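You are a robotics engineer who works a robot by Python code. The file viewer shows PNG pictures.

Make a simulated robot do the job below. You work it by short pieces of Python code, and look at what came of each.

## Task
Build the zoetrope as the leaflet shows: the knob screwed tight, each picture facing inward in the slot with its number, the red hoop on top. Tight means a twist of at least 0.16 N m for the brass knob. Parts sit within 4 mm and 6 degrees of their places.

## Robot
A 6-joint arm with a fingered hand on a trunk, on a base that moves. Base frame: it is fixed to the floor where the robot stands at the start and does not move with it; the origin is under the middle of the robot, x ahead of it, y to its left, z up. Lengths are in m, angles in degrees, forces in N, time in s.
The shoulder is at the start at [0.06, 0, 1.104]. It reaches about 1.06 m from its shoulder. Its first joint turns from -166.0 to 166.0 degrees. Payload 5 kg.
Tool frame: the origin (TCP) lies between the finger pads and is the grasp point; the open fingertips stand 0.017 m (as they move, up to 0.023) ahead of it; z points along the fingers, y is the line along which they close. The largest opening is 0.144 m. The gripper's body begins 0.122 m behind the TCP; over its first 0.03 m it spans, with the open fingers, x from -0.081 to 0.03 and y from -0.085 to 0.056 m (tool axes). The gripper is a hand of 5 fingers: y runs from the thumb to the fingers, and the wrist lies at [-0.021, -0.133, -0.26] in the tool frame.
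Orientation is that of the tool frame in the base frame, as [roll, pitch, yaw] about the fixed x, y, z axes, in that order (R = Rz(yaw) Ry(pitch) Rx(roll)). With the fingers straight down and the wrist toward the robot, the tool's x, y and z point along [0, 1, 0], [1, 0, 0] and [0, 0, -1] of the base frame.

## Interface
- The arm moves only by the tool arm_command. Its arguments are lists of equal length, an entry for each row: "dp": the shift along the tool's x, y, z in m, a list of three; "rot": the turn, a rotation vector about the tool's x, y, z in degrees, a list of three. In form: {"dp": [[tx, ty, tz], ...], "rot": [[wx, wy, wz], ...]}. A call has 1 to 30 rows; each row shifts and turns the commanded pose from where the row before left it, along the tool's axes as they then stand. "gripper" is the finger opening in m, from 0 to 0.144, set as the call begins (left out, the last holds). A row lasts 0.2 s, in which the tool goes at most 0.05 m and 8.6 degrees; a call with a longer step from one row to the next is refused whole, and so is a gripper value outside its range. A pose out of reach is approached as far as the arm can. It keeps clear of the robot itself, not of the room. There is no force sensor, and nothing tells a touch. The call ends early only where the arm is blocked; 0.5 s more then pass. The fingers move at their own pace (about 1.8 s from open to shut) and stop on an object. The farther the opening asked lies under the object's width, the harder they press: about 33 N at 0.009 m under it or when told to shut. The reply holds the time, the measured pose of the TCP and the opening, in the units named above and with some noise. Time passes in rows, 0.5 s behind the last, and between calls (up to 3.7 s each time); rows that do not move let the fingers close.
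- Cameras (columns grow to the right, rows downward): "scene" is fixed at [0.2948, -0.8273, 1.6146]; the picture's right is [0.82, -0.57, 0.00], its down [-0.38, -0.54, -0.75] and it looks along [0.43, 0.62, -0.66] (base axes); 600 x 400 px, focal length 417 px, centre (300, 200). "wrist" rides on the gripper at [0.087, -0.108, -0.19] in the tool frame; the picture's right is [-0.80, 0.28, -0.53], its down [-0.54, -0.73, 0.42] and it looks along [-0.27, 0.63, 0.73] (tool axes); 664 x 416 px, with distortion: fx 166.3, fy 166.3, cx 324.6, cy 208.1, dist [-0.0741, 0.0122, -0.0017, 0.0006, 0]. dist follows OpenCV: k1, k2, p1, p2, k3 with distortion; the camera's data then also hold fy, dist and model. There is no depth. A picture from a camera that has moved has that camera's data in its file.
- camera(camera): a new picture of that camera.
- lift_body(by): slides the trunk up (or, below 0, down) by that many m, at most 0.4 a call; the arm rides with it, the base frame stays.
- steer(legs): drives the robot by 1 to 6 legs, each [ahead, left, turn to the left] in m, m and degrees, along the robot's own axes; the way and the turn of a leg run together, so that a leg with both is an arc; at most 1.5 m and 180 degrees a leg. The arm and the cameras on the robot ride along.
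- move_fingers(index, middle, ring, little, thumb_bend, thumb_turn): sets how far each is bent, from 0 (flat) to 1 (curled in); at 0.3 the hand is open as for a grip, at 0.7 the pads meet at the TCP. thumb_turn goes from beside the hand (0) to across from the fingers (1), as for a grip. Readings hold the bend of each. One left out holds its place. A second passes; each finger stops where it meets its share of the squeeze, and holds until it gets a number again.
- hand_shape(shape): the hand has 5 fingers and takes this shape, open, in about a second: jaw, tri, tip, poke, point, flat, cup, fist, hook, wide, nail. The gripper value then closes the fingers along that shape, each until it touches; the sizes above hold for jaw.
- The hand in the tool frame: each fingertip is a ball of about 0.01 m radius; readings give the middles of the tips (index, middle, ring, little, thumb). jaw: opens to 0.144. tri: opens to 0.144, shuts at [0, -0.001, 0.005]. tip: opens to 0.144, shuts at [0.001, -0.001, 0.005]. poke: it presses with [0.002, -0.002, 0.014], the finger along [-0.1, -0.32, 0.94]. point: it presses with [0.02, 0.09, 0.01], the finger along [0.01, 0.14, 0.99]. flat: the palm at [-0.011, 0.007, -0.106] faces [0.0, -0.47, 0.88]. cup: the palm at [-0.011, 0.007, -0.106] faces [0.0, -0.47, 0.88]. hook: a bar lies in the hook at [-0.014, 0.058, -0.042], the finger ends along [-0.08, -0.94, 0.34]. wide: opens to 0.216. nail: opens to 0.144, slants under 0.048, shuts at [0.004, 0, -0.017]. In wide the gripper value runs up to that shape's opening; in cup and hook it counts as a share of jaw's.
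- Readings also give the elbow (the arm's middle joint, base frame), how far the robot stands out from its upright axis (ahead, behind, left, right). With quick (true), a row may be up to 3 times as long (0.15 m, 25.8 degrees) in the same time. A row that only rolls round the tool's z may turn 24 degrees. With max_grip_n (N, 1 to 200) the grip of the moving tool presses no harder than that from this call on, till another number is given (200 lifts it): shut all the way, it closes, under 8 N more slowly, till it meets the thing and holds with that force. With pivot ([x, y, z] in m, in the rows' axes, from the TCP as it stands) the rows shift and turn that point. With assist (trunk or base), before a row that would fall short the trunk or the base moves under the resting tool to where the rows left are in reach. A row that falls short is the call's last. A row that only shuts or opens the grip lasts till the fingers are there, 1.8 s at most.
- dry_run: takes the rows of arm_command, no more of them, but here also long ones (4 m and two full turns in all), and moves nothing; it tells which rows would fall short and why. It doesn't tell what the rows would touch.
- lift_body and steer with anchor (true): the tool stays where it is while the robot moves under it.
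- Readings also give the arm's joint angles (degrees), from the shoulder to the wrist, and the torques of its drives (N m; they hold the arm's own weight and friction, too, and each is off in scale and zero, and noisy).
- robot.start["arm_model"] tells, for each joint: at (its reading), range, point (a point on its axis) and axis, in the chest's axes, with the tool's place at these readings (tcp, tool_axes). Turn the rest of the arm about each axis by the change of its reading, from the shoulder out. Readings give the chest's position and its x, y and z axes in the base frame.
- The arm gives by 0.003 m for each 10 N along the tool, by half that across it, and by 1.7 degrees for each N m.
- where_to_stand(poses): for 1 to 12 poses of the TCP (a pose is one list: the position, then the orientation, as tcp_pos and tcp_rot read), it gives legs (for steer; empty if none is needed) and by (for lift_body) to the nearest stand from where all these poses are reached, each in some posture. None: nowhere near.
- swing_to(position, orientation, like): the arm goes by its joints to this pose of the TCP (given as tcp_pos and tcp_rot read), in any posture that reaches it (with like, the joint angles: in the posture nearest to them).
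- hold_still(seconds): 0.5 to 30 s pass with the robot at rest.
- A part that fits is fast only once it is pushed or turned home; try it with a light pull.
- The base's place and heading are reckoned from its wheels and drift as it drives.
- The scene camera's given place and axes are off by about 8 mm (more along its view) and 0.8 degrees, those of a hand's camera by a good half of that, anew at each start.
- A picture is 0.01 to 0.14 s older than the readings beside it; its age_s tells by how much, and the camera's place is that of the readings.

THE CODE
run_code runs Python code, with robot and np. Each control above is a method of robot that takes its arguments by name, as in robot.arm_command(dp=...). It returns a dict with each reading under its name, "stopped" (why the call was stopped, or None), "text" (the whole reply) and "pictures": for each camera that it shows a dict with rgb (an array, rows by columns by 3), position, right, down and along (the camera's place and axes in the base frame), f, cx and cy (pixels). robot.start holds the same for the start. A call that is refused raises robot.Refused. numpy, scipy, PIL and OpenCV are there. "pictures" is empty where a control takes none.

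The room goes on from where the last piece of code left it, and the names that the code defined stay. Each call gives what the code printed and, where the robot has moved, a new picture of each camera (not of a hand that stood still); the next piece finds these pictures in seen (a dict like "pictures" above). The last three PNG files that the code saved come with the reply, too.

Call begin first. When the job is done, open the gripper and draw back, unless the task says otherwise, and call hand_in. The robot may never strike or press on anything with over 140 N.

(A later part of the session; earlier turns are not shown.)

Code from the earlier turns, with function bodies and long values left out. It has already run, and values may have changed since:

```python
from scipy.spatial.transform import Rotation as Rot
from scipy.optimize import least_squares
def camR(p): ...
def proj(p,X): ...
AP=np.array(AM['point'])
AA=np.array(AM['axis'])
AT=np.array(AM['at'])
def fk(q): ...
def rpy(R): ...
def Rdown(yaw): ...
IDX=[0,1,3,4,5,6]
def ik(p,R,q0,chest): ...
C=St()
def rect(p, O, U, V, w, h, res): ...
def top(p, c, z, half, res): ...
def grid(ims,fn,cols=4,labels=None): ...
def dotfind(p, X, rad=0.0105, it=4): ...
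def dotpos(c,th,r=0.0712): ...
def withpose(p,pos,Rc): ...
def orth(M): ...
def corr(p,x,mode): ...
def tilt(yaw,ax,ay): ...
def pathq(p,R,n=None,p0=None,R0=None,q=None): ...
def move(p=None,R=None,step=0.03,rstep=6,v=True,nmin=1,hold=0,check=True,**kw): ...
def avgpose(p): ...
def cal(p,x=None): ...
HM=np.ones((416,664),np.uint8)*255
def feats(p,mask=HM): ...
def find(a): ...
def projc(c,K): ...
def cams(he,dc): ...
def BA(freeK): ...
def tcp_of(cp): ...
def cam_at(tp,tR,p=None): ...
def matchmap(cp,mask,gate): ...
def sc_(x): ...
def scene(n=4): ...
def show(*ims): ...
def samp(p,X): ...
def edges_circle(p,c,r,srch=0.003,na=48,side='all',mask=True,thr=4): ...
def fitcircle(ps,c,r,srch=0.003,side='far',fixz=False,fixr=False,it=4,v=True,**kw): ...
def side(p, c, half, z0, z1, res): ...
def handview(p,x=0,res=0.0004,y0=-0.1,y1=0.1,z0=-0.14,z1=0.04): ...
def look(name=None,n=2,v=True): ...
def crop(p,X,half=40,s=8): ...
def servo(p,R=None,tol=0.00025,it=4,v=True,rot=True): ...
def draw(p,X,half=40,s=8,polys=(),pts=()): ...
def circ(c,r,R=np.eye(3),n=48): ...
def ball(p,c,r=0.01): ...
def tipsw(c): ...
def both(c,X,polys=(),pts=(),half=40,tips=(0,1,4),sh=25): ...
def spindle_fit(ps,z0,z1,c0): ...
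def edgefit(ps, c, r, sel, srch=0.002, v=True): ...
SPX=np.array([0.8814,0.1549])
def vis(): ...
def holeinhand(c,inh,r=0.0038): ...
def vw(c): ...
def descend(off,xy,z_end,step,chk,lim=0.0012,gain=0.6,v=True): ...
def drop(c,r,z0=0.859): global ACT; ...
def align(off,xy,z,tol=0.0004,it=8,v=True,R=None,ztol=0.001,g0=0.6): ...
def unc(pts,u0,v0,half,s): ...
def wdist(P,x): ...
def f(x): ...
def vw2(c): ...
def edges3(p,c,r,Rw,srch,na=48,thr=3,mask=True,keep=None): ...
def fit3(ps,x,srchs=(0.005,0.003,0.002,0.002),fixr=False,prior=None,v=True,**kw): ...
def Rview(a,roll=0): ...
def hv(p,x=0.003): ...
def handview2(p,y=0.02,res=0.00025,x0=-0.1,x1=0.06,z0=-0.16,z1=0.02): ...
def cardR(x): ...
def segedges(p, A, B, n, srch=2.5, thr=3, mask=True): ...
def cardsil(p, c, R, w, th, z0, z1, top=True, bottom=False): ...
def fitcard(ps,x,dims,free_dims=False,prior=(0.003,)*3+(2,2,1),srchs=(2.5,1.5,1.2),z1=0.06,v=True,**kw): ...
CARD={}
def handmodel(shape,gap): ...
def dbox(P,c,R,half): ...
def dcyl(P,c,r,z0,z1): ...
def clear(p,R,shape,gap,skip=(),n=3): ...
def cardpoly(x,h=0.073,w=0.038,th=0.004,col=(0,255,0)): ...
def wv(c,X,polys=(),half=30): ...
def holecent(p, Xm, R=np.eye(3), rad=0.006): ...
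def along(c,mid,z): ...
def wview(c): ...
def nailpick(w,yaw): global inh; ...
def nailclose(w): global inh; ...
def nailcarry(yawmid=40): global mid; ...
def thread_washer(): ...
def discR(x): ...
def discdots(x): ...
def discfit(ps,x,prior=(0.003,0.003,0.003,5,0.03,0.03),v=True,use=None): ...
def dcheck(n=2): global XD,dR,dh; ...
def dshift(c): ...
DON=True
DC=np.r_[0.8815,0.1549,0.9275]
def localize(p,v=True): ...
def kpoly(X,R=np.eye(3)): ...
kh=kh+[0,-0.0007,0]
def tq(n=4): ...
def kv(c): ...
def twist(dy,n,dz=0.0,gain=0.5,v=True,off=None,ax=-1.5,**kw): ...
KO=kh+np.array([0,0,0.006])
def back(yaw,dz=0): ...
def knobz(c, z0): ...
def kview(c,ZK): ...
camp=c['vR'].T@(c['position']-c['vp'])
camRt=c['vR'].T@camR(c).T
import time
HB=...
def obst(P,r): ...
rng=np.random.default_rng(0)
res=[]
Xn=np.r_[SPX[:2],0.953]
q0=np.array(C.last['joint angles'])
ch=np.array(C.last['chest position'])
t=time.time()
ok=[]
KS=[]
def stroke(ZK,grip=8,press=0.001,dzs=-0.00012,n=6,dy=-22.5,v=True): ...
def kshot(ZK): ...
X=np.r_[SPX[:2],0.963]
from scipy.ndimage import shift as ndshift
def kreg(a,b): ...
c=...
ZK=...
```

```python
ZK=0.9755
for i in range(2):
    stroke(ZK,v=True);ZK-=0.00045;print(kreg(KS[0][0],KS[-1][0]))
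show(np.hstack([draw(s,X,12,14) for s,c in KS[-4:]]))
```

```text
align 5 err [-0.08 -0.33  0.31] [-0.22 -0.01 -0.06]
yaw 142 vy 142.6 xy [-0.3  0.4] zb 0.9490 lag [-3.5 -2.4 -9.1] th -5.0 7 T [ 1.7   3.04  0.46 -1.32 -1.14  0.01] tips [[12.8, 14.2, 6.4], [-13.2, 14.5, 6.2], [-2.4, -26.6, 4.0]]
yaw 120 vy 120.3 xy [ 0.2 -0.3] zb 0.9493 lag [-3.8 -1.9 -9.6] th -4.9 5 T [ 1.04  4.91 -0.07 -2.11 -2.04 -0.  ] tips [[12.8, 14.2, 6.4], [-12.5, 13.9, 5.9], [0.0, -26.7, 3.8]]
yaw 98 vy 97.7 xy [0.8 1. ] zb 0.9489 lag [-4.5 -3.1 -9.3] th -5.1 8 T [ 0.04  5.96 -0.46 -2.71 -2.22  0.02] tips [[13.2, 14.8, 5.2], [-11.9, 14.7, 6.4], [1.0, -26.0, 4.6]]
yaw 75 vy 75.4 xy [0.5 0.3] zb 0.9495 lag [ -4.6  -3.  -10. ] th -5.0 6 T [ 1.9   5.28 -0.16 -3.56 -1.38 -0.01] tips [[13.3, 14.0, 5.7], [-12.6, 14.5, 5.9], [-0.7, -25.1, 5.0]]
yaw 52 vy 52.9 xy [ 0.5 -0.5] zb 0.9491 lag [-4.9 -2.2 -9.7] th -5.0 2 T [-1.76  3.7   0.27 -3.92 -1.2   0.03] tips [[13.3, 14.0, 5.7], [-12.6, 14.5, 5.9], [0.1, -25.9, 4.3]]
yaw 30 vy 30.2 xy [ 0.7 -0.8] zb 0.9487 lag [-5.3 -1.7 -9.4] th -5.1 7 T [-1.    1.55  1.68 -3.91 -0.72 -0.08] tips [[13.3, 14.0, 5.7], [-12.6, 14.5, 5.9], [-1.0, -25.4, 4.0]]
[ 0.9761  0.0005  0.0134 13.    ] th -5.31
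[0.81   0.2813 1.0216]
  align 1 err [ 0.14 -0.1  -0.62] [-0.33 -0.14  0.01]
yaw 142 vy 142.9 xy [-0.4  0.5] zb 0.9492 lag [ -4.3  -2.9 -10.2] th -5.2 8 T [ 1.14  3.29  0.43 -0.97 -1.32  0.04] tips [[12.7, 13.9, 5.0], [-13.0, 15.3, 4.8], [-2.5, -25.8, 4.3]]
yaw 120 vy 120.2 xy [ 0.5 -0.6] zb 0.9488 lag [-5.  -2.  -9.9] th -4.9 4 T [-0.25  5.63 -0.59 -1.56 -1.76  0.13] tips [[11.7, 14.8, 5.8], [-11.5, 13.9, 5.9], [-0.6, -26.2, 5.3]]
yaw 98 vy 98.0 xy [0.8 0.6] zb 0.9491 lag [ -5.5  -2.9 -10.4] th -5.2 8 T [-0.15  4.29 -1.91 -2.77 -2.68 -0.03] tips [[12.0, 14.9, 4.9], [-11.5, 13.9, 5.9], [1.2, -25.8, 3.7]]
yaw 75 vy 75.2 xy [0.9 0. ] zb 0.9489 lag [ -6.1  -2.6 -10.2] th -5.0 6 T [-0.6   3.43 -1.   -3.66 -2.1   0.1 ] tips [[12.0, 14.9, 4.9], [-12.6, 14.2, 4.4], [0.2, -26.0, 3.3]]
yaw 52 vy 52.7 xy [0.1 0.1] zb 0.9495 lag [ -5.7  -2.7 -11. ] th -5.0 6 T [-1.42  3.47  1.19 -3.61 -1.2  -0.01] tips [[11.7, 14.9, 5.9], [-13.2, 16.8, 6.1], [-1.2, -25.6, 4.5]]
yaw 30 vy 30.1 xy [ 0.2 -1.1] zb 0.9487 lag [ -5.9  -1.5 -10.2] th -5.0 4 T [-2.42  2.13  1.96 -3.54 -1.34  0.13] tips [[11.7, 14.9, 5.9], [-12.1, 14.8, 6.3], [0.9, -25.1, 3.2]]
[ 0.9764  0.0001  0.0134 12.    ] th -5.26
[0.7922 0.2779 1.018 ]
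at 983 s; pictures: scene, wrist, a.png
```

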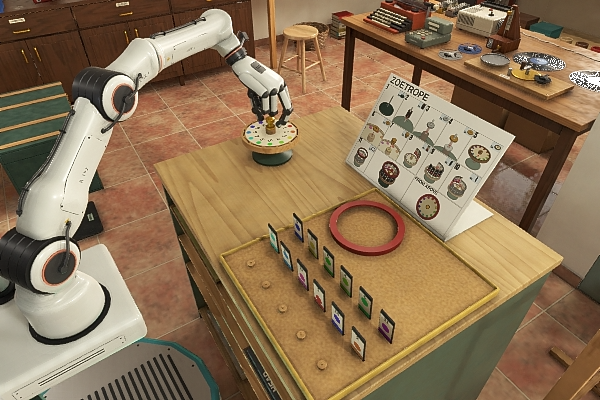

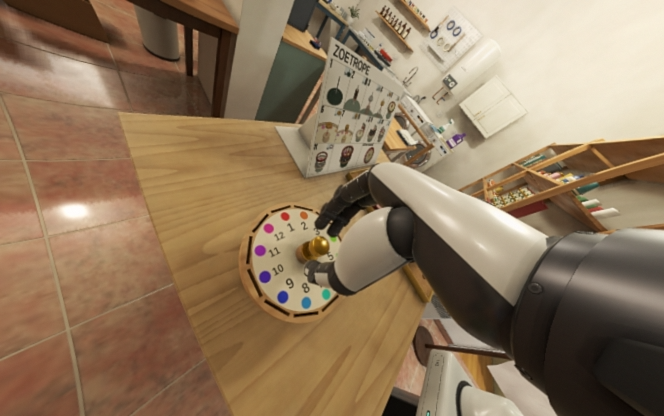

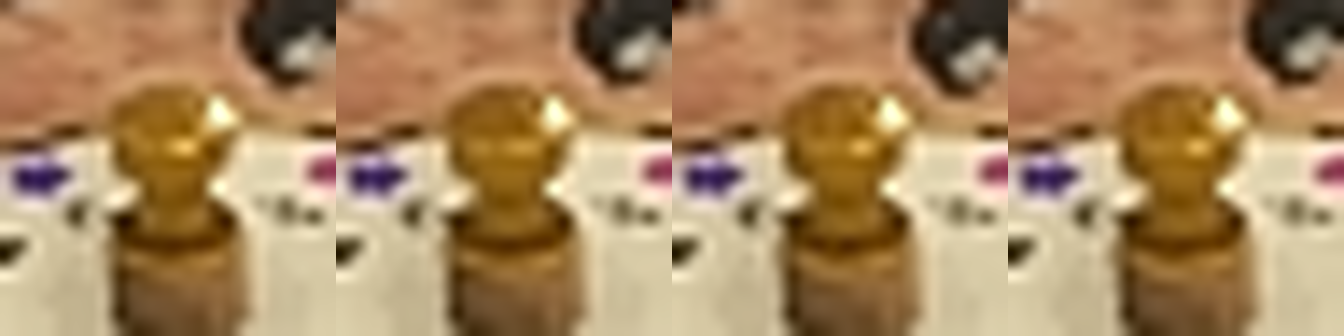

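```python
def axes(q):
    R=np.eye(3);t=np.zeros(3);out=[]
    for i in range(7):
        if i==2: out.append((np.zeros(3),np.zeros(3)));continue
        a=AA[i]/np.linalg.norm(AA[i]);out.append((R@a,t+R@AP[i]))
        Ri=Rot.from_rotvec(a*np.radians(q[i]-AT[i])).as_matrix()
        t=t+R@(AP[i]-Ri@AP[i]);R=R@Ri
    return out
def twistT(q,dT):
    p,R=fk(q);X=p+R@KO;J=np.array([np.r_[np.cross(a,X-o),a] for a,o in axes(q)])[IDX]
    sig=np.array([0.7,0.8,1,0.5,0.12,0.12,0.03])[IDX]
    A=np.vstack([J/sig[:,None],np.diag([1/10,1/10,1/10,1/0.03,1/0.03,1/3])])
    return np.linalg.lstsq(A,np.r_[dT[IDX]/sig,np.zeros(6)],rcond=None)[0]
def tstroke(grip,base=None,n=6,dy=-12,y0=165):
    back(y0)
    c=align(kh,SPX[:2],0.9755,R=tilt(y0,-1.5,0),v=False,tol=0.0005,it=5)
    if grip: move(gripper=0.0,max_grip_n=grip,hold=5,v=False);print('gap',C.last['finger_gap'])
    out=[]
    for i in range(n):
        c=twist(dy,1,v=False,gain=0.4);T=np.mean([C.last['joint torques']]+[robot.camera(camera='scene')['joint torques'] if False else robot.hold_still(seconds=0.5)['joint torques'] for j in range(3)],0)
        q=np.array(C.last['joint angles']);out.append(T)
        if base is not None: print(C.yaw,'wrench',twistT(q,T-base[i]).round(2),'dJ7 %.2f'%(T-base[i])[6],'th %.1f'%c['th'],c['nd'],(c['tips'][[0,1,4]]*1000).round(1).tolist())
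    if grip: move(gripper=0.046,hold=3,v=False)
    return np.array(out)
B0=tstroke(0);B1=tstroke(0,B0);Bm=(B0+B1)/2
T8=tstroke(8,Bm)
```

```text
align 5 err [-0.38  0.42  0.03] [-0.29 -0.22  0.16]
  align 0 err [ 0.39 -0.25  0.67] [-0.03 -0.01  0.04]
153 wrench [-0.16  0.04 -0.05 -0.    0.   -0.05] dJ7 0.04 th -5.3 8 [[12.2, 32.9, 5.9], [-11.4, 33.4, 6.1], [-0.4, -34.0, 3.6]]
141 wrench [-0.5  -0.39  0.44 -0.    0.   -0.04] dJ7 0.04 th -5.1 5 [[12.2, 32.9, 5.9], [-11.4, 33.4, 6.1], [-0.4, -34.0, 3.6]]
129 wrench [ 0.32  0.21 -0.36  0.    0.    0.02] dJ7 -0.01 th -5.0 5 [[12.2, 32.9, 5.9], [-11.4, 33.4, 6.1], [-0.4, -34.0, 3.6]]
117 wrench [ 0.15  0.    0.14  0.   -0.    0.  ] dJ7 0.00 th -4.9 5 [[12.2, 32.9, 5.9], [-11.4, 33.4, 6.1], [-0.4, -34.0, 3.6]]
105 wrench [-0.1  -0.07  0.21 -0.    0.    0.01] dJ7 -0.01 th -4.8 2 [[12.2, 32.9, 5.9], [-11.4, 33.4, 6.1], [-0.4, -34.0, 3.6]]
93 wrench [ 0.02 -0.04 -0.1   0.   -0.    0.01] dJ7 -0.01 th -5.2 8 [[12.2, 32.9, 5.9], [-11.4, 33.4, 6.1], [-0.4, -34.0, 3.6]]
  align 3 err [-0.48  0.01 -0.04] [-0.04 -0.05 -0.11]
gap 0.0161
153 wrench [-0.57 -2.51 -2.27  0.   -0.   -0.11] dJ7 -0.02 th -5.2 7 [[12.9, 13.6, 6.5], [-11.7, 15.3, 6.1], [-3.3, -26.6, 3.5]]
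141 wrench [ 3.8  -5.09 -1.43 -0.   -0.   -0.2 ] dJ7 -0.23 th -5.3 7 [[13.2, 11.6, 6.6], [-12.0, 16.0, 5.9], [-0.1, -25.8, 4.2]]
129 wrench [ 1.29 -6.17 -1.36  0.   -0.   -0.19] dJ7 -0.23 th -5.4 1 [[13.1, 11.0, 6.0], [-11.9, 17.1, 6.1], [1.3, -24.7, 3.6]]
117 wrench [-0.45 -5.69 -0.77  0.   -0.   -0.19] dJ7 -0.18 th -5.4 1 [[12.3, 12.6, 5.5], [-11.9, 17.1, 6.1], [-0.5, -24.5, 4.1]]
105 wrench [-3.2  -5.18 -0.11  0.    0.   -0.24] dJ7 -0.11 th -5.4 1 [[13.4, 10.5, 5.9], [-12.4, 17.6, 5.3], [-0.1, -25.4, 2.9]]
93 wrench [-3.82 -4.76 -0.39 -0.    0.   -0.17] dJ7 -0.19 th -5.4 0 [[13.1, 10.3, 5.8], [-12.4, 17.6, 5.3], [1.2, -24.5, 4.2]]
at 1050 s; pictures: scene, wrist
```

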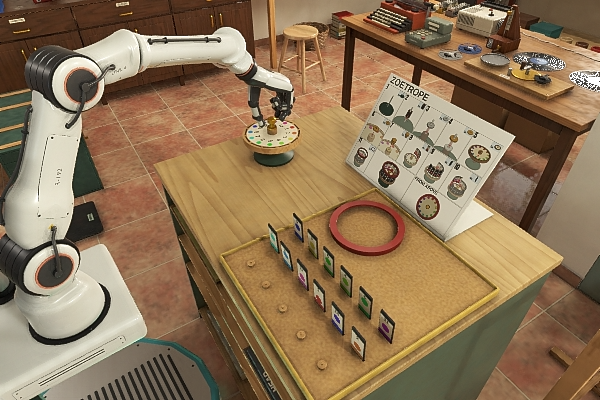

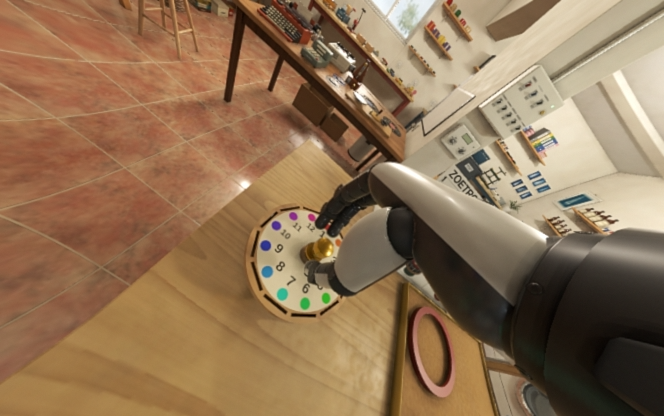

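```python
move(C.p+[0,0,0.03],v=False)
def remeasure(yaws,v=True):
    global DON
    DON=False;ps=[]
    for y in yaws:
        back(y);ps.append(look(n=3,v=v))
    DON=True
    x=discfit(ps,np.r_[DC,C.th,0,0],prior=(0.01,0.01,0.003,5,0.03,0.03))
    for p in ps: discfit([p],np.r_[x[:2],DC[2],x[3],0,0],prior=(0.01,0.01,0.0001,5,0.001,0.001))
    return x,ps
print(DC,SPX)
x,ps=remeasure([93,40,160])
s=scene(6);discfit([s],np.r_[DC,C.th,0,0],prior=(0.01,0.01,0.0001,5,0.001,0.001))
discfit([KS[0][0]],np.r_[DC,C.th,0,0],prior=(0.01,0.01,0.0001,5,0.001,0.001))
discfit([KS[-1][0]],np.r_[DC,C.th,0,0],prior=(0.01,0.01,0.0001,5,0.001,0.001))
Xs=np.r_[SPX[:2],0.9]
show(np.hstack([draw(KS[0][0],Xs,40,8),draw(s,Xs,40,8)]))
```

```text
[0.8815 0.1549 0.9275] [0.8814 0.1549]
loc n 288 near 17 dots 0 / 0 th -5.37 tilt [0. 0.] corr [-0.3 -0.3  0.6 -1.3  1.  -1.1] sd [0.15 0.18 0.26] vtcp [0.8821 0.153  1.0064] [178.71  -0.16  92.98]
loc n 166 near 38 dots 0 / 0 th -5.37 tilt [0. 0.] corr [-0.3 -0.4 -0.  -0.5  0.2 -0.8] sd [0.19 0.18 0.17] vtcp [0.8818 0.1505 1.0042] [178.58  -0.34  40.03]
loc n 129 near 29 dots 0 / 0 th -5.37 tilt [0. 0.] corr [ 0.1  0.2 -0.8  0.3 -1.6 -0.7] sd [0.16 0.18 0.22] vtcp [0.882  0.1547 1.0041] [178.44   0.03 160.27]
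disc [0.8824 0.1489 0.9279] th -9.65 tilt [0.05 0.29] [2, 5, 6, 7, 8, 9, 10, 11, 12, 1, 2, 4, 7, 8, 9, 10, 11, 12, 2, 3, 4, 5, 6, 7, 8, 9, 10, 11, 12] med 0.07
disc [0.8825 0.1488 0.9275] th -9.58 tilt [0.01 0.01] [2, 5, 6, 7, 8, 9, 10, 11, 12] med 0.02
disc [0.8824 0.1486 0.9275] th -9.63 tilt [ 0.01 -0.  ] [1, 2, 4, 7, 8, 9, 10, 11, 12] med 0.02
disc [0.8828 0.1492 0.9275] th -9.69 tilt [0.   0.03] [2, 3, 4, 5, 6, 7, 8, 9, 10, 11, 12] med 0.04
disc [0.883  0.1501 0.9275] th -9.65 tilt [ 0.   -0.01] [1, 2, 3, 4, 5, 6, 7, 12] med 0.03
disc [0.8814 0.1555 0.9275] th -5.00 tilt [-0.01 -0.  ] [1, 2, 3, 4, 5, 6, 7, 11, 12] med 0.04
disc [0.8808 0.1552 0.9275] th -5.45 tilt [-0.   -0.01] [1, 2, 3, 4, 5, 6, 7, 11, 12] med 0.03
at 1057 s; pictures: scene, wrist, a.png
```

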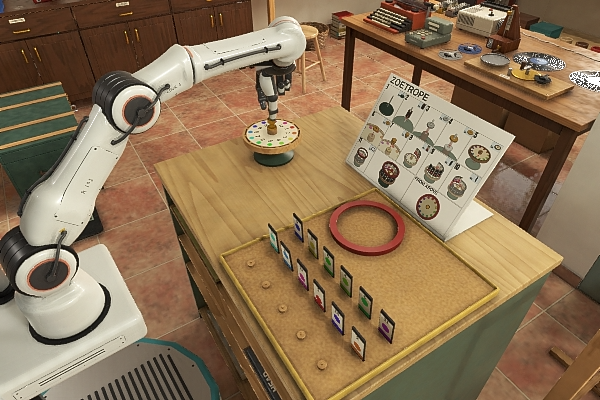

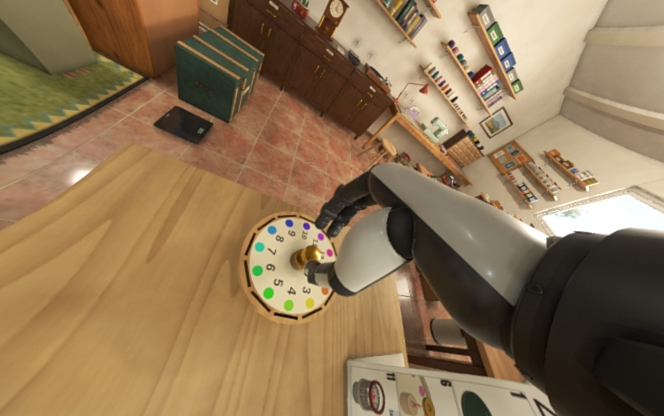

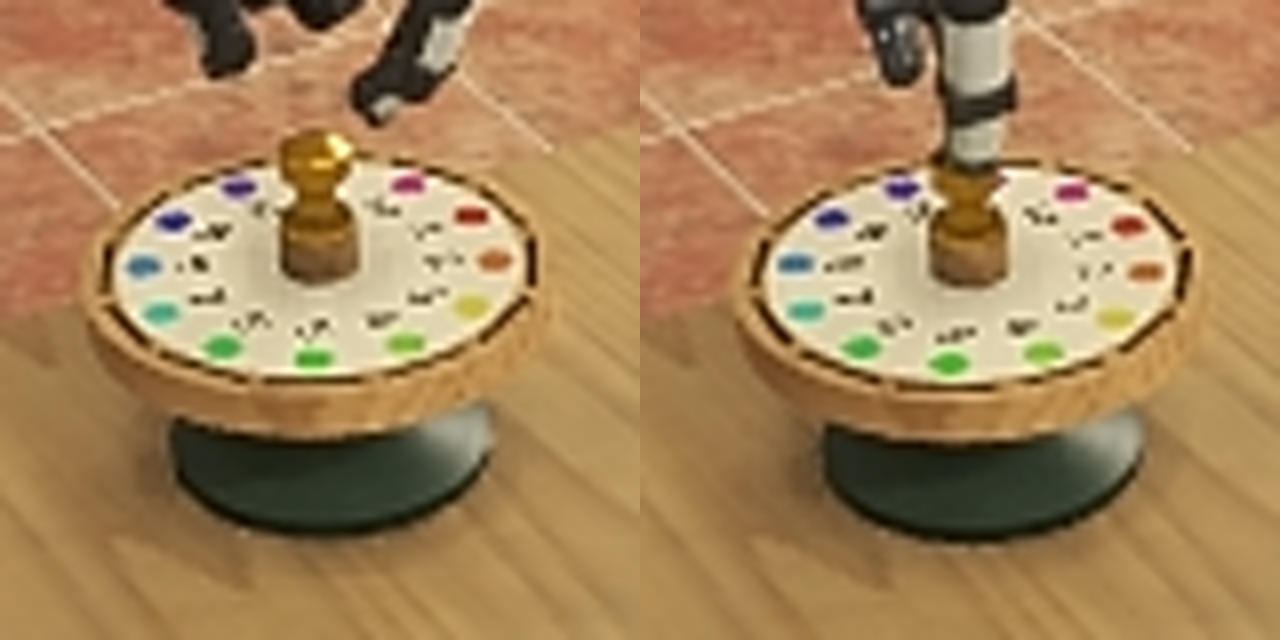

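```python
DC=np.r_[0.8825,0.1489,0.9275];SPX=DC[:2].copy();C.th=-9.63
drop(DC,0.12,0.842)
DON=False
def dsee(c,v=False):
    return discfit([c],np.r_[DC,C.th,0,0],prior=(0.005,0.005,0.0002,5,0.003,0.003),v=v)
def tstroke(grip,base=None,n=6,dy=-6,y0=130,press=0.003,dz=-0.0003,lim=0.33):
    back(y0)
    c=align(kh,SPX[:2],0.9765,R=tilt(y0,-1.5,0),v=False,tol=0.0004,it=7)
    if grip: move(gripper=0.0,max_grip_n=grip,hold=5,v=False);print('gap',C.last['finger_gap'])
    move(C.p+[0,0,-press],v=False,step=0.001)
    out=[]
    for i in range(n):
        c=twist(dy,1,v=False,gain=0.3,dz=dz);T=np.mean([C.last['joint torques']]+[robot.hold_still(seconds=0.5)['joint torques'] for j in range(3)],0)
        q=np.array(C.last['joint angles']);out.append(T)
        if base is not None:
            d=dsee(c);W=twistT(q,T-base[i]);P=c['vp']+c['vR']@KO
            print(C.yaw,'wrench',W.round(2),'disc',((d[:2]-DC[:2])*1000).round(1),'th %.1f'%d[3],'hand',((P[:2]-DC[:2])*1000).round(1),'z %.4f'%P[2],(c['tips'][[0,1,4]]*1000).round(1).tolist())
            if abs(d[3]-C.th)>3 or np.linalg.norm(d[:2]-DC[:2])>0.002 or W[5]<-lim: print('stop');break
    if grip: move(gripper=0.046,hold=3,v=False)
    return np.array(out)
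back(130);move(C.p+[0,-0.004,-0.015],v=False)
B0=tstroke(0);B1=tstroke(0,B0);Bm=(B0+B1)/2
T14=tstroke(14,Bm)
```

```text
align 6 err [ 0.13 -0.   -0.45] [-0.11  0.31  0.1 ]
  align 3 err [-0.06 -0.28 -0.  ] [-0.34 -0.15 -0.2 ]
124 wrench [ 0.06  0.44 -0.07  0.    0.   -0.01] disc [0.3 0.4] th -9.6 hand [0.7 1. ] z 0.9671 [[12.4, 33.4, 4.7], [-12.5, 33.1, 5.2], [0.2, -33.6, 4.2]]
118 wrench [-0.16  0.08 -0.    0.    0.    0.01] disc [0.4 0.3] th -9.6 hand [0.3 0.4] z 0.9675 [[12.4, 33.4, 4.7], [-12.5, 33.1, 5.2], [0.2, -33.6, 4.2]]
112 wrench [-0.34 -0.19  0.32  0.   -0.   -0.02] disc [0.4 0.1] th -9.6 hand [ 1.3 -1.5] z 0.9670 [[12.4, 33.4, 4.7], [-12.5, 33.1, 5.2], [0.2, -33.6, 4.2]]
106 wrench [-0.38  0.03  0.47  0.    0.    0.05] disc [ 0.4 -0. ] th -9.6 hand [ 0.8 -0.7] z 0.9663 [[12.4, 33.4, 4.7], [-12.5, 33.1, 5.2], [0.2, -33.6, 4.2]]
100 wrench [-0.19  0.48 -0.25 -0.   -0.    0.02] disc [0.2 0.1] th -9.6 hand [-0.3 -0. ] z 0.9664 [[12.4, 33.4, 4.7], [-12.5, 33.1, 5.2], [0.2, -33.6, 4.2]]
94 wrench [ 0.    0.17  0.01 -0.    0.   -0.  ] disc [ 0.1 -0.1] th -9.6 hand [-0.9 -0.1] z 0.9656 [[12.4, 33.4, 4.7], [-12.5, 33.1, 5.2], [0.2, -33.6, 4.2]]
  align 3 err [0.15 0.16 0.18] [-0.16 -0.15 -0.12]
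gap 0.0197
124 wrench [ 0.89  0.37 -3.16 -0.    0.   -0.13] disc [0.3 0.2] th -9.6 hand [-0.6  0.6] z 0.9697 [[13.2, 15.7, 5.3], [-12.8, 16.4, 5.3], [-1.8, -24.2, 4.1]]
118 wrench [ 0.94 -0.21 -4.17  0.    0.   -0.21] disc [0.5 0.2] th -9.6 hand [0. 1.] z 0.9694 [[12.3, 15.3, 5.4], [-12.0, 16.6, 5.0], [-2.2, -23.8, 3.6]]
112 wrench [-1.61  1.62 -4.38 -0.   -0.   -0.23] disc [0.2 0.1] th -9.6 hand [ 0.3 -1.5] z 0.9687 [[12.1, 16.2, 5.8], [-11.4, 13.1, 5.5], [0.9, -25.1, 4.6]]
106 wrench [-1.23  2.13 -2.15  0.    0.   -0.25] disc [ 0.3 -0. ] th -9.6 hand [-0.  -1.3] z 0.9687 [[11.1, 16.4, 6.5], [-12.4, 15.4, 4.7], [-1.1, -24.5, 4.5]]
100 wrench [ 1.88  4.65 -4.29  0.    0.   -0.21] disc [ 0.3 -0.1] th -9.6 hand [ 0.5 -1.5] z 0.9680 [[12.1, 15.9, 5.5], [-12.2, 13.7, 4.4], [-1.1, -23.3, 4.5]]
94 wrench [ 1.53  5.47 -4.76 -0.   -0.   -0.31] disc [ 0.2 -0.1] th -9.7 hand [ 0.3 -1.8] z 0.9677 [[12.2, 16.6, 6.2], [-11.7, 13.9, 4.0], [-1.5, -24.0, 2.5]]
at 1118 s; pictures: scene, wrist
```

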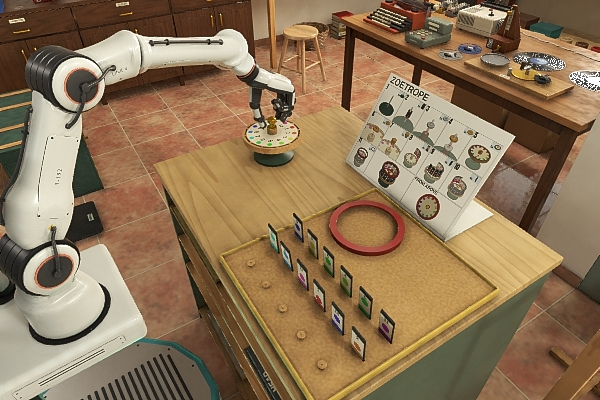

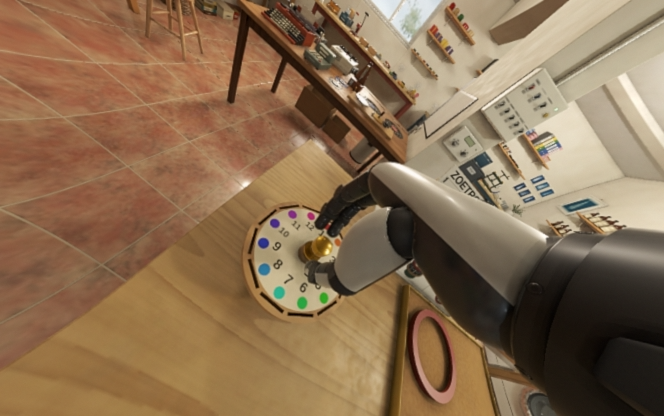

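```python
move(C.p+[0,0,0.05],v=False);s1=scene(12);move(C.p+[0,0,-0.045],v=False)
T14b=tstroke(14,Bm,lim=0.36)
move(C.p+[0,0,0.05],v=False);s2=scene(12)
X=np.r_[SPX[:2],0.963]
show(np.hstack([draw(s,X,12,14) for s in [KS[-1][0],s1,s2]]));print(kreg(s1,s2))
```

```text
align 6 err [-0.13  0.22 -0.73] [-0.21  0.11 -0.07]
gap 0.0189
124 wrench [ 2.67  0.85 -3.99 -0.   -0.   -0.15] disc [0.3 0.3] th -9.7 hand [0.1 0.9] z 0.9703 [[11.3, 15.2, 4.8], [-12.0, 15.1, 6.0], [-1.7, -25.2, 2.9]]
118 wrench [ 2.53  1.8  -3.77  0.    0.   -0.18] disc [0.4 0.4] th -9.7 hand [0.2 0.6] z 0.9701 [[13.2, 15.2, 4.8], [-13.1, 15.4, 5.5], [-3.2, -23.8, 4.1]]
112 wrench [ 3.44  0.97 -3.25  0.    0.   -0.22] disc [0.4 0.3] th -9.7 hand [ 0.7 -0.1] z 0.9697 [[13.2, 15.2, 4.8], [-12.3, 14.1, 5.7], [-1.4, -25.5, 3.0]]
106 wrench [-1.19  2.12 -2.43 -0.   -0.   -0.27] disc [0.3 0. ] th -9.8 hand [ 0.6 -1.1] z 0.9693 [[13.2, 15.2, 4.8], [-12.3, 14.1, 5.7], [-1.2, -23.7, 4.4]]
100 wrench [ 0.43  3.05 -2.65 -0.    0.   -0.33] disc [ 0.2 -0.2] th -9.8 hand [ 0.3 -1.1] z 0.9689 [[12.8, 15.1, 4.4], [-12.3, 14.1, 5.7], [-1.8, -22.5, 3.9]]
94 wrench [ 1.83  3.9  -3.1   0.   -0.   -0.29] disc [0.1 0.2] th -9.8 hand [ 0.4 -0.7] z 0.9686 [[12.8, 15.1, 4.4], [-13.1, 14.7, 4.9], [-3.3, -23.6, 4.0]]
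[-0.0136 -0.0015  0.9848]
at 1144 s; pictures: scene, wrist, a.png
```

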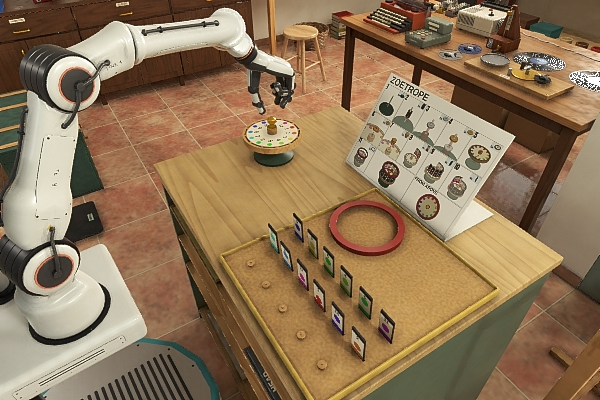

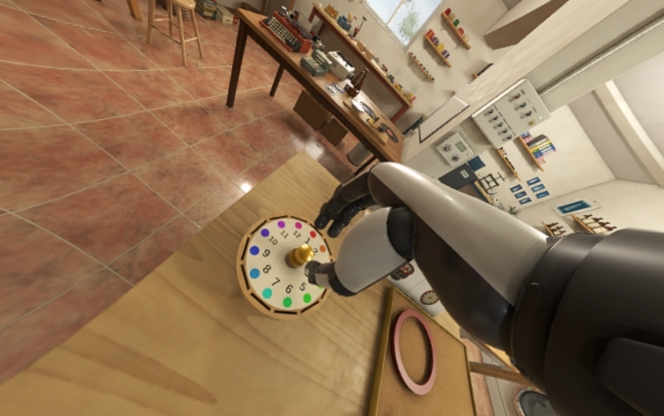

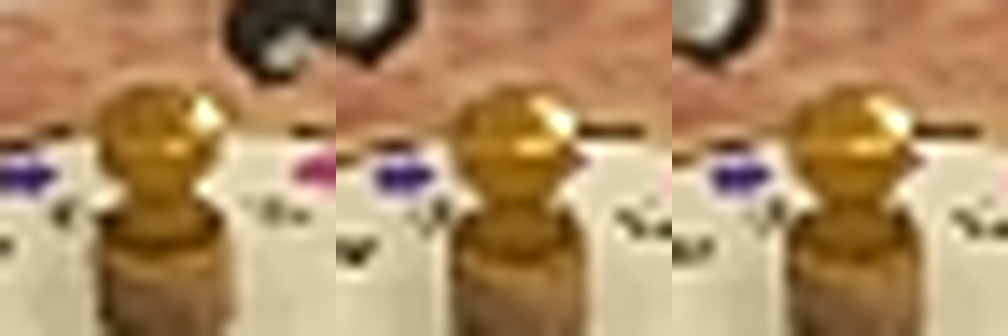

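```python
C.th=-9.8
def slotpos(k,th=None,r=0.084):
    a=np.radians((C.th if th is None else th)-30*(k-1));return DC+r*np.array([np.cos(a),np.sin(a),0])
print(C.last['chest position'],C.last['joint angles'],C.last['elbow'])
for chz in (0.995,1.1,1.17):
    ch=np.array([0.1306,-0.0692,chz]);print('chest',chz)
    for sgn,ks in ((1,[1,2,3,4,5,6,7]),(-1,[1,0,-1,-2,-3,-4,-5,-6])):
        q=np.array(C.last['joint angles'])
        for k in ks:
            phi=C.th-30*(k-1)
            for ph in (phi+15*sgn,phi):
                a=np.radians(ph);p=DC+0.084*np.array([np.cos(a),np.sin(a),0])+[0,0,0.06]
                q,e=ik(p,Rdown(ph+90),q,ch)
            print('  ',(k-1)%12+1,'yaw %.0f'%(phi+90),q.round(),round(e,4))
```

```text
[0.13, -0.068, 0.9974] [-18.3, 23.0, 0.0, 76.3, -26.0, 50.9, 7.0] [0.3564, -0.013, 1.3071]
chest 0.995
   1 yaw 80 [-18.  41.   0.  54. -37.  63.  18.] 0.0
   2 yaw 50 [-20.  43.   0.  50. -57.  83.  43.] 0.0
   3 yaw 20 [-21.  49.   0.  39. -74. 113.  53.] 0.0
   4 yaw -10 [ -22.   63.    0.   15. -110.  164.   34.] 0.0041
   5 yaw -40 [-21.  51.   0.  37. -95. 164.  70.] 0.0389
   6 yaw -70 [-19.  48.   0.  42. -76. 164. 104.] 0.0613
   7 yaw -100 [-17.  53.   0.  34. -55. 164. 139.] 0.0542
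   1 yaw 80 [-18.  41.   0.  54. -37.  63.  18.] 0.0
   12 yaw 110 [-15.  42.   0.  51. -12.  58. -22.] 0.0
   11 yaw 140 [-14.  47.   0.  42.   4.  72. -63.] 0.0
   10 yaw 170 [-13.  60.   0.  19.   2. 102. -97.] 0.0
   9 yaw 200 [ -14.   65.    0.   12.   -8.  128. -133.] 0.0176
   8 yaw 230 [ -15.   59.    0.   23.  -25.  146. -172.] 0.038
   7 yaw 260 [ -22.   39.    0.   56.  -24.  120. -172.] 0.1398
   6 yaw 290 [ -30.   27.    0.   81.  -37.   98. -172.] 0.2403
chest 1.1
   1 yaw 80 [-18.  43.   0.  65. -37.  48.  29.] 0.0
   2 yaw 50 [-20.  45.   0.  62. -56.  69.  56.] 0.0
   3 yaw 20 [-21.  49.   0.  53. -67.  97.  69.] 0.0
   4 yaw -10 [-22.  57.   0.  40. -78. 128.  74.] 0.0
   5 yaw -40 [-21.  63.   0.  29. -94. 164.  72.] 0.0092
   6 yaw -70 [-19.  60.   0.  35. -75. 164. 104.] 0.0286
   7 yaw -100 [-17.  64.   0.  27. -56. 164. 137.] 0.0246
   1 yaw 80 [-18.  43.   0.  65. -37.  48.  29.] 0.0
   12 yaw 110 [-15.  44.   0.  63.  -6.  42. -19.] 0.0
   11 yaw 140 [-14.  48.   0.  56.  13.  57. -65.] 0.0
   10 yaw 170 [ -13.   55.    0.   44.   13.   82. -100.] 0.0
   9 yaw 200 [ -14.   67.    0.   22.   -2.  116. -133.] 0.0
   8 yaw 230 [ -15.   67.    0.   22.  -22.  140. -172.] 0.0155
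   7 yaw 260 [ -22.   46.    0.   58.  -22.  113. -172.] 0.119
   6 yaw 290 [ -30.   35.    0.   83.  -35.   91. -172.] 0.2132
chest 1.17
   1 yaw 80 [-18.  46.   0.  69. -40.  40.  37.] 0.0
   2 yaw 50 [-20.  48.   0.  65. -57.  62.  64.] 0.0
   3 yaw 20 [-21.  53.   0.  58. -65.  89.  77.] 0.0
   4 yaw -10 [-22.  59.   0.  46. -71. 117.  85.] 0.0
   5 yaw -40 [-21.  69.   0.  28. -84. 154.  83.] 0.0
   6 yaw -70 [-19.  69.   0.  28. -75. 164. 104.] 0.0136
   7 yaw -100 [-17.  74.   0.  19. -56. 164. 137.] 0.0124
   1 yaw 80 [-18.  46.   0.  69. -40.  40.  37.] 0.0
   12 yaw 110 [-15.  47.   0.  67.  -3.  34. -18.] 0.0
   11 yaw 140 [-14.  51.   0.  60.  19.  49. -68.] 0.0
   10 yaw 170 [ -13.   57.    0.   49.   18.   74. -103.] 0.0
   9 yaw 200 [ -14.   66.    0.   33.    4.  104. -134.] 0.0
   8 yaw 230 [ -15.   74.    0.   18.  -20.  136. -172.] 0.0058
   7 yaw 260 [ -22.   52.    0.   58.  -20.  108. -172.] 0.108
   6 yaw 290 [ -29.   40.    0.   83.  -34.   86. -172.] 0.1975
at 1144 s; pictures: none, as the robot has not moved
```

```python
DON=True
for chz in (1.05,1.1,1.17):
    ch=np.array([0.1306,-0.0692,chz]);print('chest',chz)
    for k in (5,6,7,8):
        q=np.array(C.last['joint angles'])
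        for y in np.linspace(85,-94.4,10): q,e=ik(CARD[k][:3]+[0,0,0.06],Rdown(y),q,ch)
        q2,e2=ik(CARD[k][:3]+[0,0,-0.025],Rdown(-94.4),q,ch)
        print('  ',k,q.round(),round(e,4),q2.round(),round(e2,4))
move(C.p+[0,0,0.03],v=False)
r=robot.hand_shape(shape='nail');C.last=r
move(gripper=0.016,hold=3);print(C.last['fingertips'],C.last['bend'])
move(gripper=0.004,hold=3);print(C.last['fingertips'],C.last['bend'])
c=look(n=2);print(C.p-c['vp'])
C.p=c['vp'].copy()
SL=[]
for p,y in (([0.88,0.09,1.01],90),([0.86,0.09,1.0],140),([0.89,0.12,1.0],40)):
    move(p,y,v=False,hold=1);SL.append(look(n=4))
show(np.hstack([top(c,DC,DC[2],0.105,0.0004) for c in SL]))
```

```text
chest 1.05
   5 [ 23.  48.   0.  49. -87. 164.  85.] 0.0018 [ 23.  51.   0.  56. -65. 139. 108.] 0.0
   6 [ 32.  56.   0.  35. -94. 164.  73.] 0.0228 [ 32.  67.   0.  27. -93. 164.  74.] 0.0022
   7 [ 13.  28.   0.  80. -58. 138. 119.] 0.0 [ 13.  33.   0.  86. -47. 121. 131.] 0.0
   8 [ 19.  30.   0.  78. -62. 138. 113.] 0.0 [ 19.  34.   0.  83. -51. 122. 125.] 0.0
chest 1.1
   5 [ 23.  49.   0.  53. -72. 148. 101.] 0.0 [ 23.  53.   0.  58. -58. 130. 115.] 0.0
   6 [ 32.  62.   0.  31. -93. 164.  73.] 0.0096 [ 32.  69.   0.  30. -79. 150.  88.] 0.0
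   7 [ 13.  31.   0.  84. -51. 128. 127.] 0.0 [ 13.  37.   0.  87. -42. 113. 136.] 0.0
   8 [ 19.  32.   0.  82. -55. 128. 121.] 0.0 [ 19.  38.   0.  85. -46. 114. 130.] 0.0
chest 1.17
   5 [ 23.  53.   0.  58. -60. 133. 113.] 0.0 [ 23.  59.   0.  59. -52. 121. 123.] 0.0
   6 [ 32.  68.   0.  29. -83. 154.  84.] 0.0 [ 32.  73.   0.  33. -69. 137. 100.] 0.0
   7 [  7.  21.   0. 123. 164. -63.  29.] 0.1999 [  8.  30.   0. 120. 164. -57.  29.] 0.1744
   8 [ 14.  22.   0. 119. 164. -67.  23.] 0.1837 [ 15.  32.   0. 117. 164. -61.  23.] 0.1591
t 1148.9 tcp [0.8835, 0.1473, 1.0518] [178.7, 0.0, 94.2] err mm [ 2.4 -0.6 11.5] deg [-0.01  0.2   0.2 ] gap 0.0154 q [-18.4, 22.7, 0.0, 72.6, -26.6, 55.6, 4.5] 
[[0.0035, 0.018, -0.0163], [-0.0124, -0.0051, -0.0671], [-0.035, -0.0108, -0.0783], [-0.0512, -0.0118, -0.0871], [0.0032, -0.02, -0.018]] [0.73, 0.93, 0.95, 0.96, 0.51, 1.0]
t 1150.5 tcp [0.8835, 0.1473, 1.0518] [178.7, 0.0, 94.2] err mm [ 2.4 -0.6 11.5] deg [-0.01  0.2   0.2 ] gap 0.0051 q [-18.4, 22.7, 0.0, 72.6, -26.6, 55.6, 4.5] 
[[0.0049, 0.0135, -0.0155], [-0.0126, -0.0051, -0.0666], [-0.0348, -0.0104, -0.0785], [-0.0507, -0.0118, -0.0883], [0.0029, -0.0134, -0.0179]] [0.74, 0.93, 0.95, 0.96, 0.55, 1.0]
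loc n 285 near 24 dots 10 / 10 th -9.86 tilt [0.11 0.14] corr [-0.2  0.1 -0.9 -1.3  0.1 -0.7] sd [0.07 0.09 0.14] vtcp [0.8832 0.1474 1.051 ] [178.59  -0.08  94.2 ]
[-0.0021  0.0006 -0.0107]
loc n 292 near 21 dots 12 / 12 th -9.79 tilt [0.22 0.04] corr [ 0.2 -0.7 -0.7 -0.2  0.1  0.6] sd [0.06 0.07 0.14] vtcp [0.8832 0.0914 1.012 ] [-179.97   -0.06   90.26]
loc n 275 near 84 dots 9 / 9 th -9.84 tilt [0.13 0.17] corr [-0.1  0.2  0.2 -1.2 -0.1  0.3] sd [0.08 0.09 0.1 ] vtcp [0.8614 0.0915 0.9999] [179.93  -0.15 140.21]
loc n 192 near 60 dots 10 / 10 th -9.87 tilt [-0.01 -0.01] corr [-0.1 -0.7  0.7  1.6 -0.3 -1.3] sd [0.09 0.07 0.13] vtcp [0.8918 0.1226 1.0007] [179.91  -0.31  39.96]
at 1158 s; pictures: scene, wrist, a.png
```

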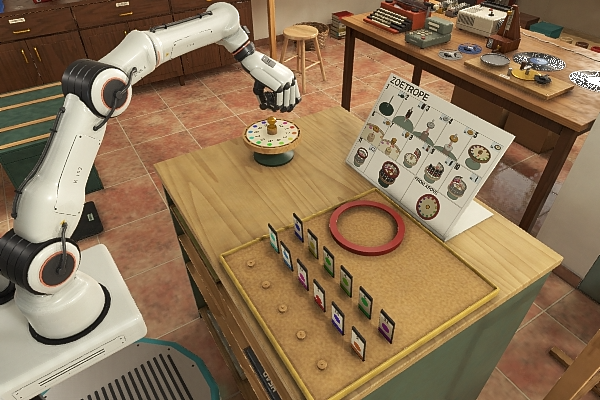

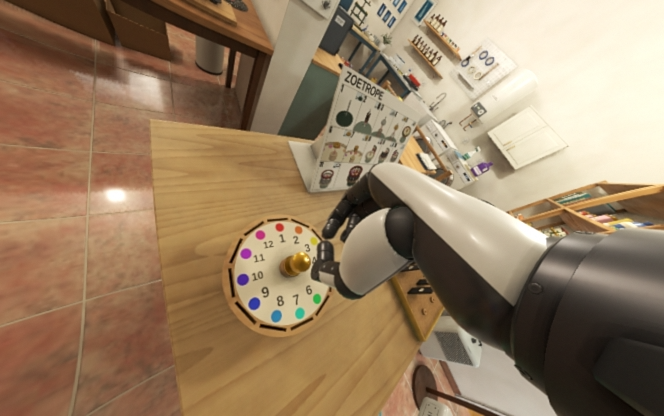

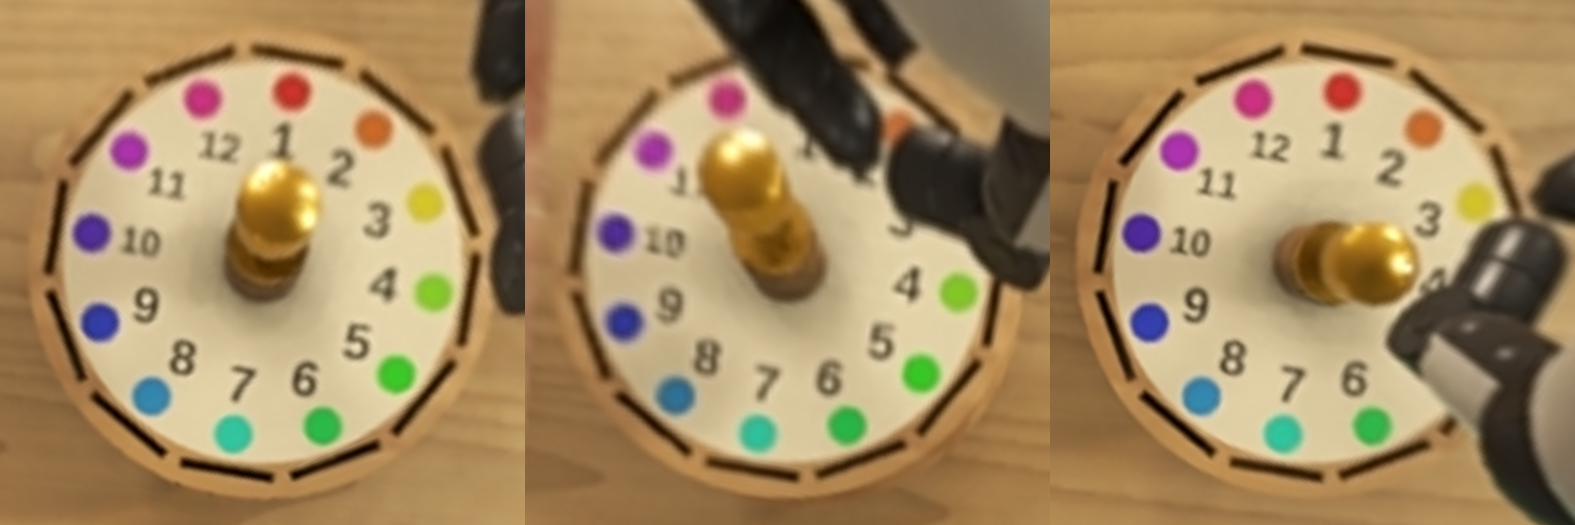

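```python
def slotim(c,k,res=0.0001,hr=0.012,ht=0.028,r0=0.085,th=None):
    a=np.radians((c['th'] if th is None else th)-30*(k-1));er=np.array([np.cos(a),np.sin(a),0]);et=np.array([-np.sin(a),np.cos(a),0])
    return rect(c,DC+er*(r0+hr)+et*ht,-et,-er,2*ht,2*hr,res),er,et
ims=[];rows=[]
for c in SL+[look(n=4,v=False)]:
    for k in range(1,13):
        im,er,et=slotim(c,k);X=DC+er*0.085;u=proj(c,[X,X+et*0.025,X-et*0.025]).astype(int)
        if any(HM[v,uu]==0 for uu,v in u): continue
        g=im.astype(float)[...,0];pr=g[:,150:410].mean(1);rr=0.097-np.arange(len(pr))*0.0001
        i=pr.argmin()
        if pr[i]>110 or pr[:20].mean()<120 or pr[-20:].mean()<150: continue
        wood=pr[55:70].mean();h=(wood+pr[i])/2
        i0=i-np.argmax(pr[i::-1]>h);i1=i+np.argmax(pr[i:]>h)
        pt=g[i-5:i+6].mean(0);tt=0.028-np.arange(len(pt))*0.0001;m=np.median(pt[150:410]);h=(m+wood)/2
        j0=280-np.argmax(pt[280::-1]>h);j1=280+np.argmax(pt[280:]>h)
        d=X-c['position'];rows.append([k,np.degrees(np.arctan2(d@er,-d[2])),np.degrees(np.arctan2(d@et,-d[2])),rr[i0]*1000,rr[i1]*1000,(rr[i0]+rr[i1])*500,tt[j0]*1000,tt[j1]*1000,pr[i],wood]);ims.append(im.astype(float))
rows=np.array(rows);np.set_printoptions(linewidth=200);print(rows[np.argsort(rows[:,1])].round(1));print(np.median(rows,0).round(2))
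A=np.mean(ims,0);print(A[::5,150:410].mean(1).round()[:,[0,2]].T)
robot.hold_still(seconds=0.5);show(A.astype(np.uint8))
```

```text
[[  5.  -17.2  13.6  85.8  81.8  83.8  19.1 -19.5  56.  187. ]
 [  7.  -11.5 -23.1  86.   81.7  83.9  19.2 -18.6  58.3 184.2]
 [ 11.   -0.6 -14.6  86.   82.1  84.1  19.1 -18.6  28.2 182.4]
 [ 11.   -0.6 -14.6  85.9  82.1  84.   19.1 -18.6  26.5 173.3]
 [  5.    7.5  20.   85.9  81.9  83.9  18.7 -19.3  43.5 193.1]
 [ 12.    9.3 -21.3  86.   81.9  84.   19.2 -18.5  54.  194.3]
 [ 12.    9.3 -21.3  85.9  81.8  83.9  19.1 -18.5  51.2 184.9]
 [  1.   20.8 -22.6  86.   81.7  83.9  19.4 -18.5  65.9 207.5]
 [  1.   20.8 -22.6  86.   81.6  83.8  19.3 -18.5  62.3 197.3]
 [ 11.   25.9 -20.   86.2  81.7  84.   19.4 -18.7  72.3 185.8]
 [ 12.   32.8 -12.8  86.4  81.6  84.   19.2 -19.   83.1 197.7]
 [  1.   35.5  -1.6  86.   81.4  83.7  19.  -18.5  79.4 202.6]
 [ 10.   36.9 -27.7  86.7  81.5  84.1  19.8 -18.5  86.4 174.7]
 [ 11.   43.7 -13.6  86.9  81.5  84.2  19.  -18.5 108.4 189.7]]
[ 10.5   15.09 -17.29  86.    81.7   83.93  19.15 -18.55  60.33 188.36]
[[172. 172. 172. 172. 173. 175. 178. 181. 184. 186. 188. 189. 190. 190. 190. 190. 189. 188. 184. 177. 164. 147. 126. 104.  84.  69.  63.  66.  78.  96. 118. 140. 161. 179. 193. 205. 214. 220. 221.
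  219. 215. 210. 204. 198. 194. 190. 187. 185.]
 [ 82.  82.  81.  80.  80.  81.  83.  85.  87.  88.  89.  89.  90.  90.  91.  92.  93.  94.  93.  89.  82.  69.  54.  37.  22.  11.   8.  10.  19.  35.  54.  74.  93. 110. 125. 137. 147. 154. 158.
  158. 156. 153. 149. 145. 141. 138. 136. 135.]]
at 1159 s; pictures: scene, wrist, a.png
```

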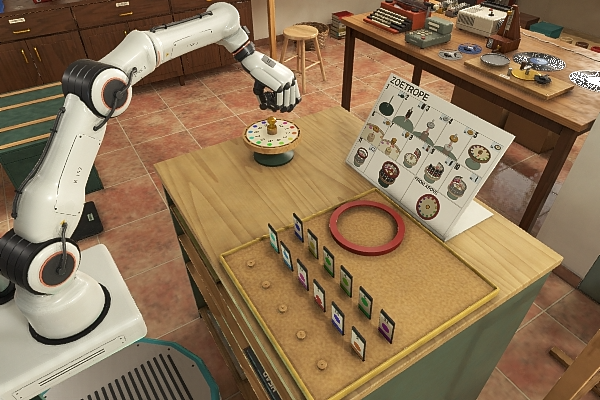

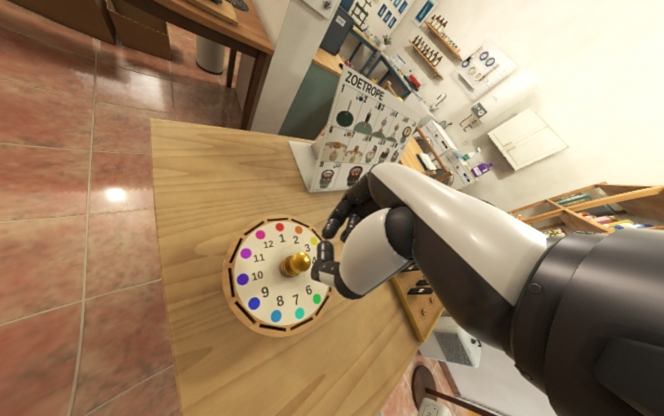

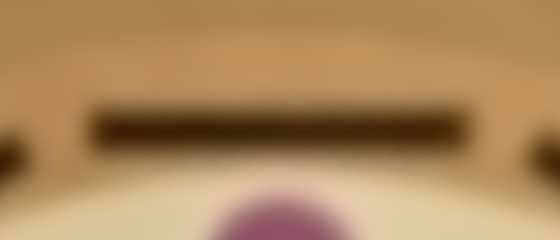

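```python
RS=0.0839
NO=np.array([0.0035,-0.0007,-0.017])
def cardtool(x,rev=False): return cardR(x)@(np.diag([-1.,-1,1]) if rev else np.eye(3))
def cardviews(k,rev=False,v=True):
    x=CARD[k];R=cardtool(x,rev);ps=[]
    for d in ([-0.05,0.045,-0.04],[0,0,-0.012]):
        move(x[:3]+R@np.array(d)-R@NO*[1,1,0],R,v=False,hold=1);ps.append(look(n=3,v=v))
    return ps
move(C.p+[0,0,0.04],v=False,gripper=0.016)
move([0.65,-0.35,1.03],85.6,v=False)
k=1
print(clear(CARD[k][:3]+cardR(CARD[k])@([0,0,0.008]-NO),cardR(CARD[k]),'nail',0.016,skip=(k,)))
ps=cardviews(k)
x=fitcard(ps,CARD[k][:6],[0.038,0.0039],prior=(0.001,)*3+(1,1,1));print(CARD[k])
c=ps[-1]
show(np.hstack([wv(p,x[:3]-[0,0,0.03],cardpoly(x),half=40) for p in ps]),draw(scene(4),x[:3],40,8,cardpoly(x)))
```

```text
[(4, 12.3), (10, 14.9), (6, 26.7)]
loc n 376 near 86 dots 0 / 0 th -9.87 tilt [0. 0.] corr [-0.4  0.1  0.6  0.7  0.9 -0.5] sd [0.12 0.1  0.1 ] vtcp [ 0.6734 -0.4669  0.971 ] [177.23  -0.42  85.54]
loc n 317 near 52 dots 0 / 0 th -9.87 tilt [0. 0.] corr [-0.5  0.1 -0.3 -0.5  1.3 -0.1] sd [0.12 0.11 0.1 ] vtcp [ 0.6332 -0.4136  0.9396] [177.02  -0.37  85.55]
card [ 0.6295 -0.4111  0.9286 -4.4702 -8.2227 -3.2212  0.038   0.0039] 54 0.13
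[ 0.6302 -0.4111  0.9288 -4.4309 -2.9826  0.1134  0.038   0.0039]
at 1167 s; pictures: scene, wrist, a.png, b.png
```

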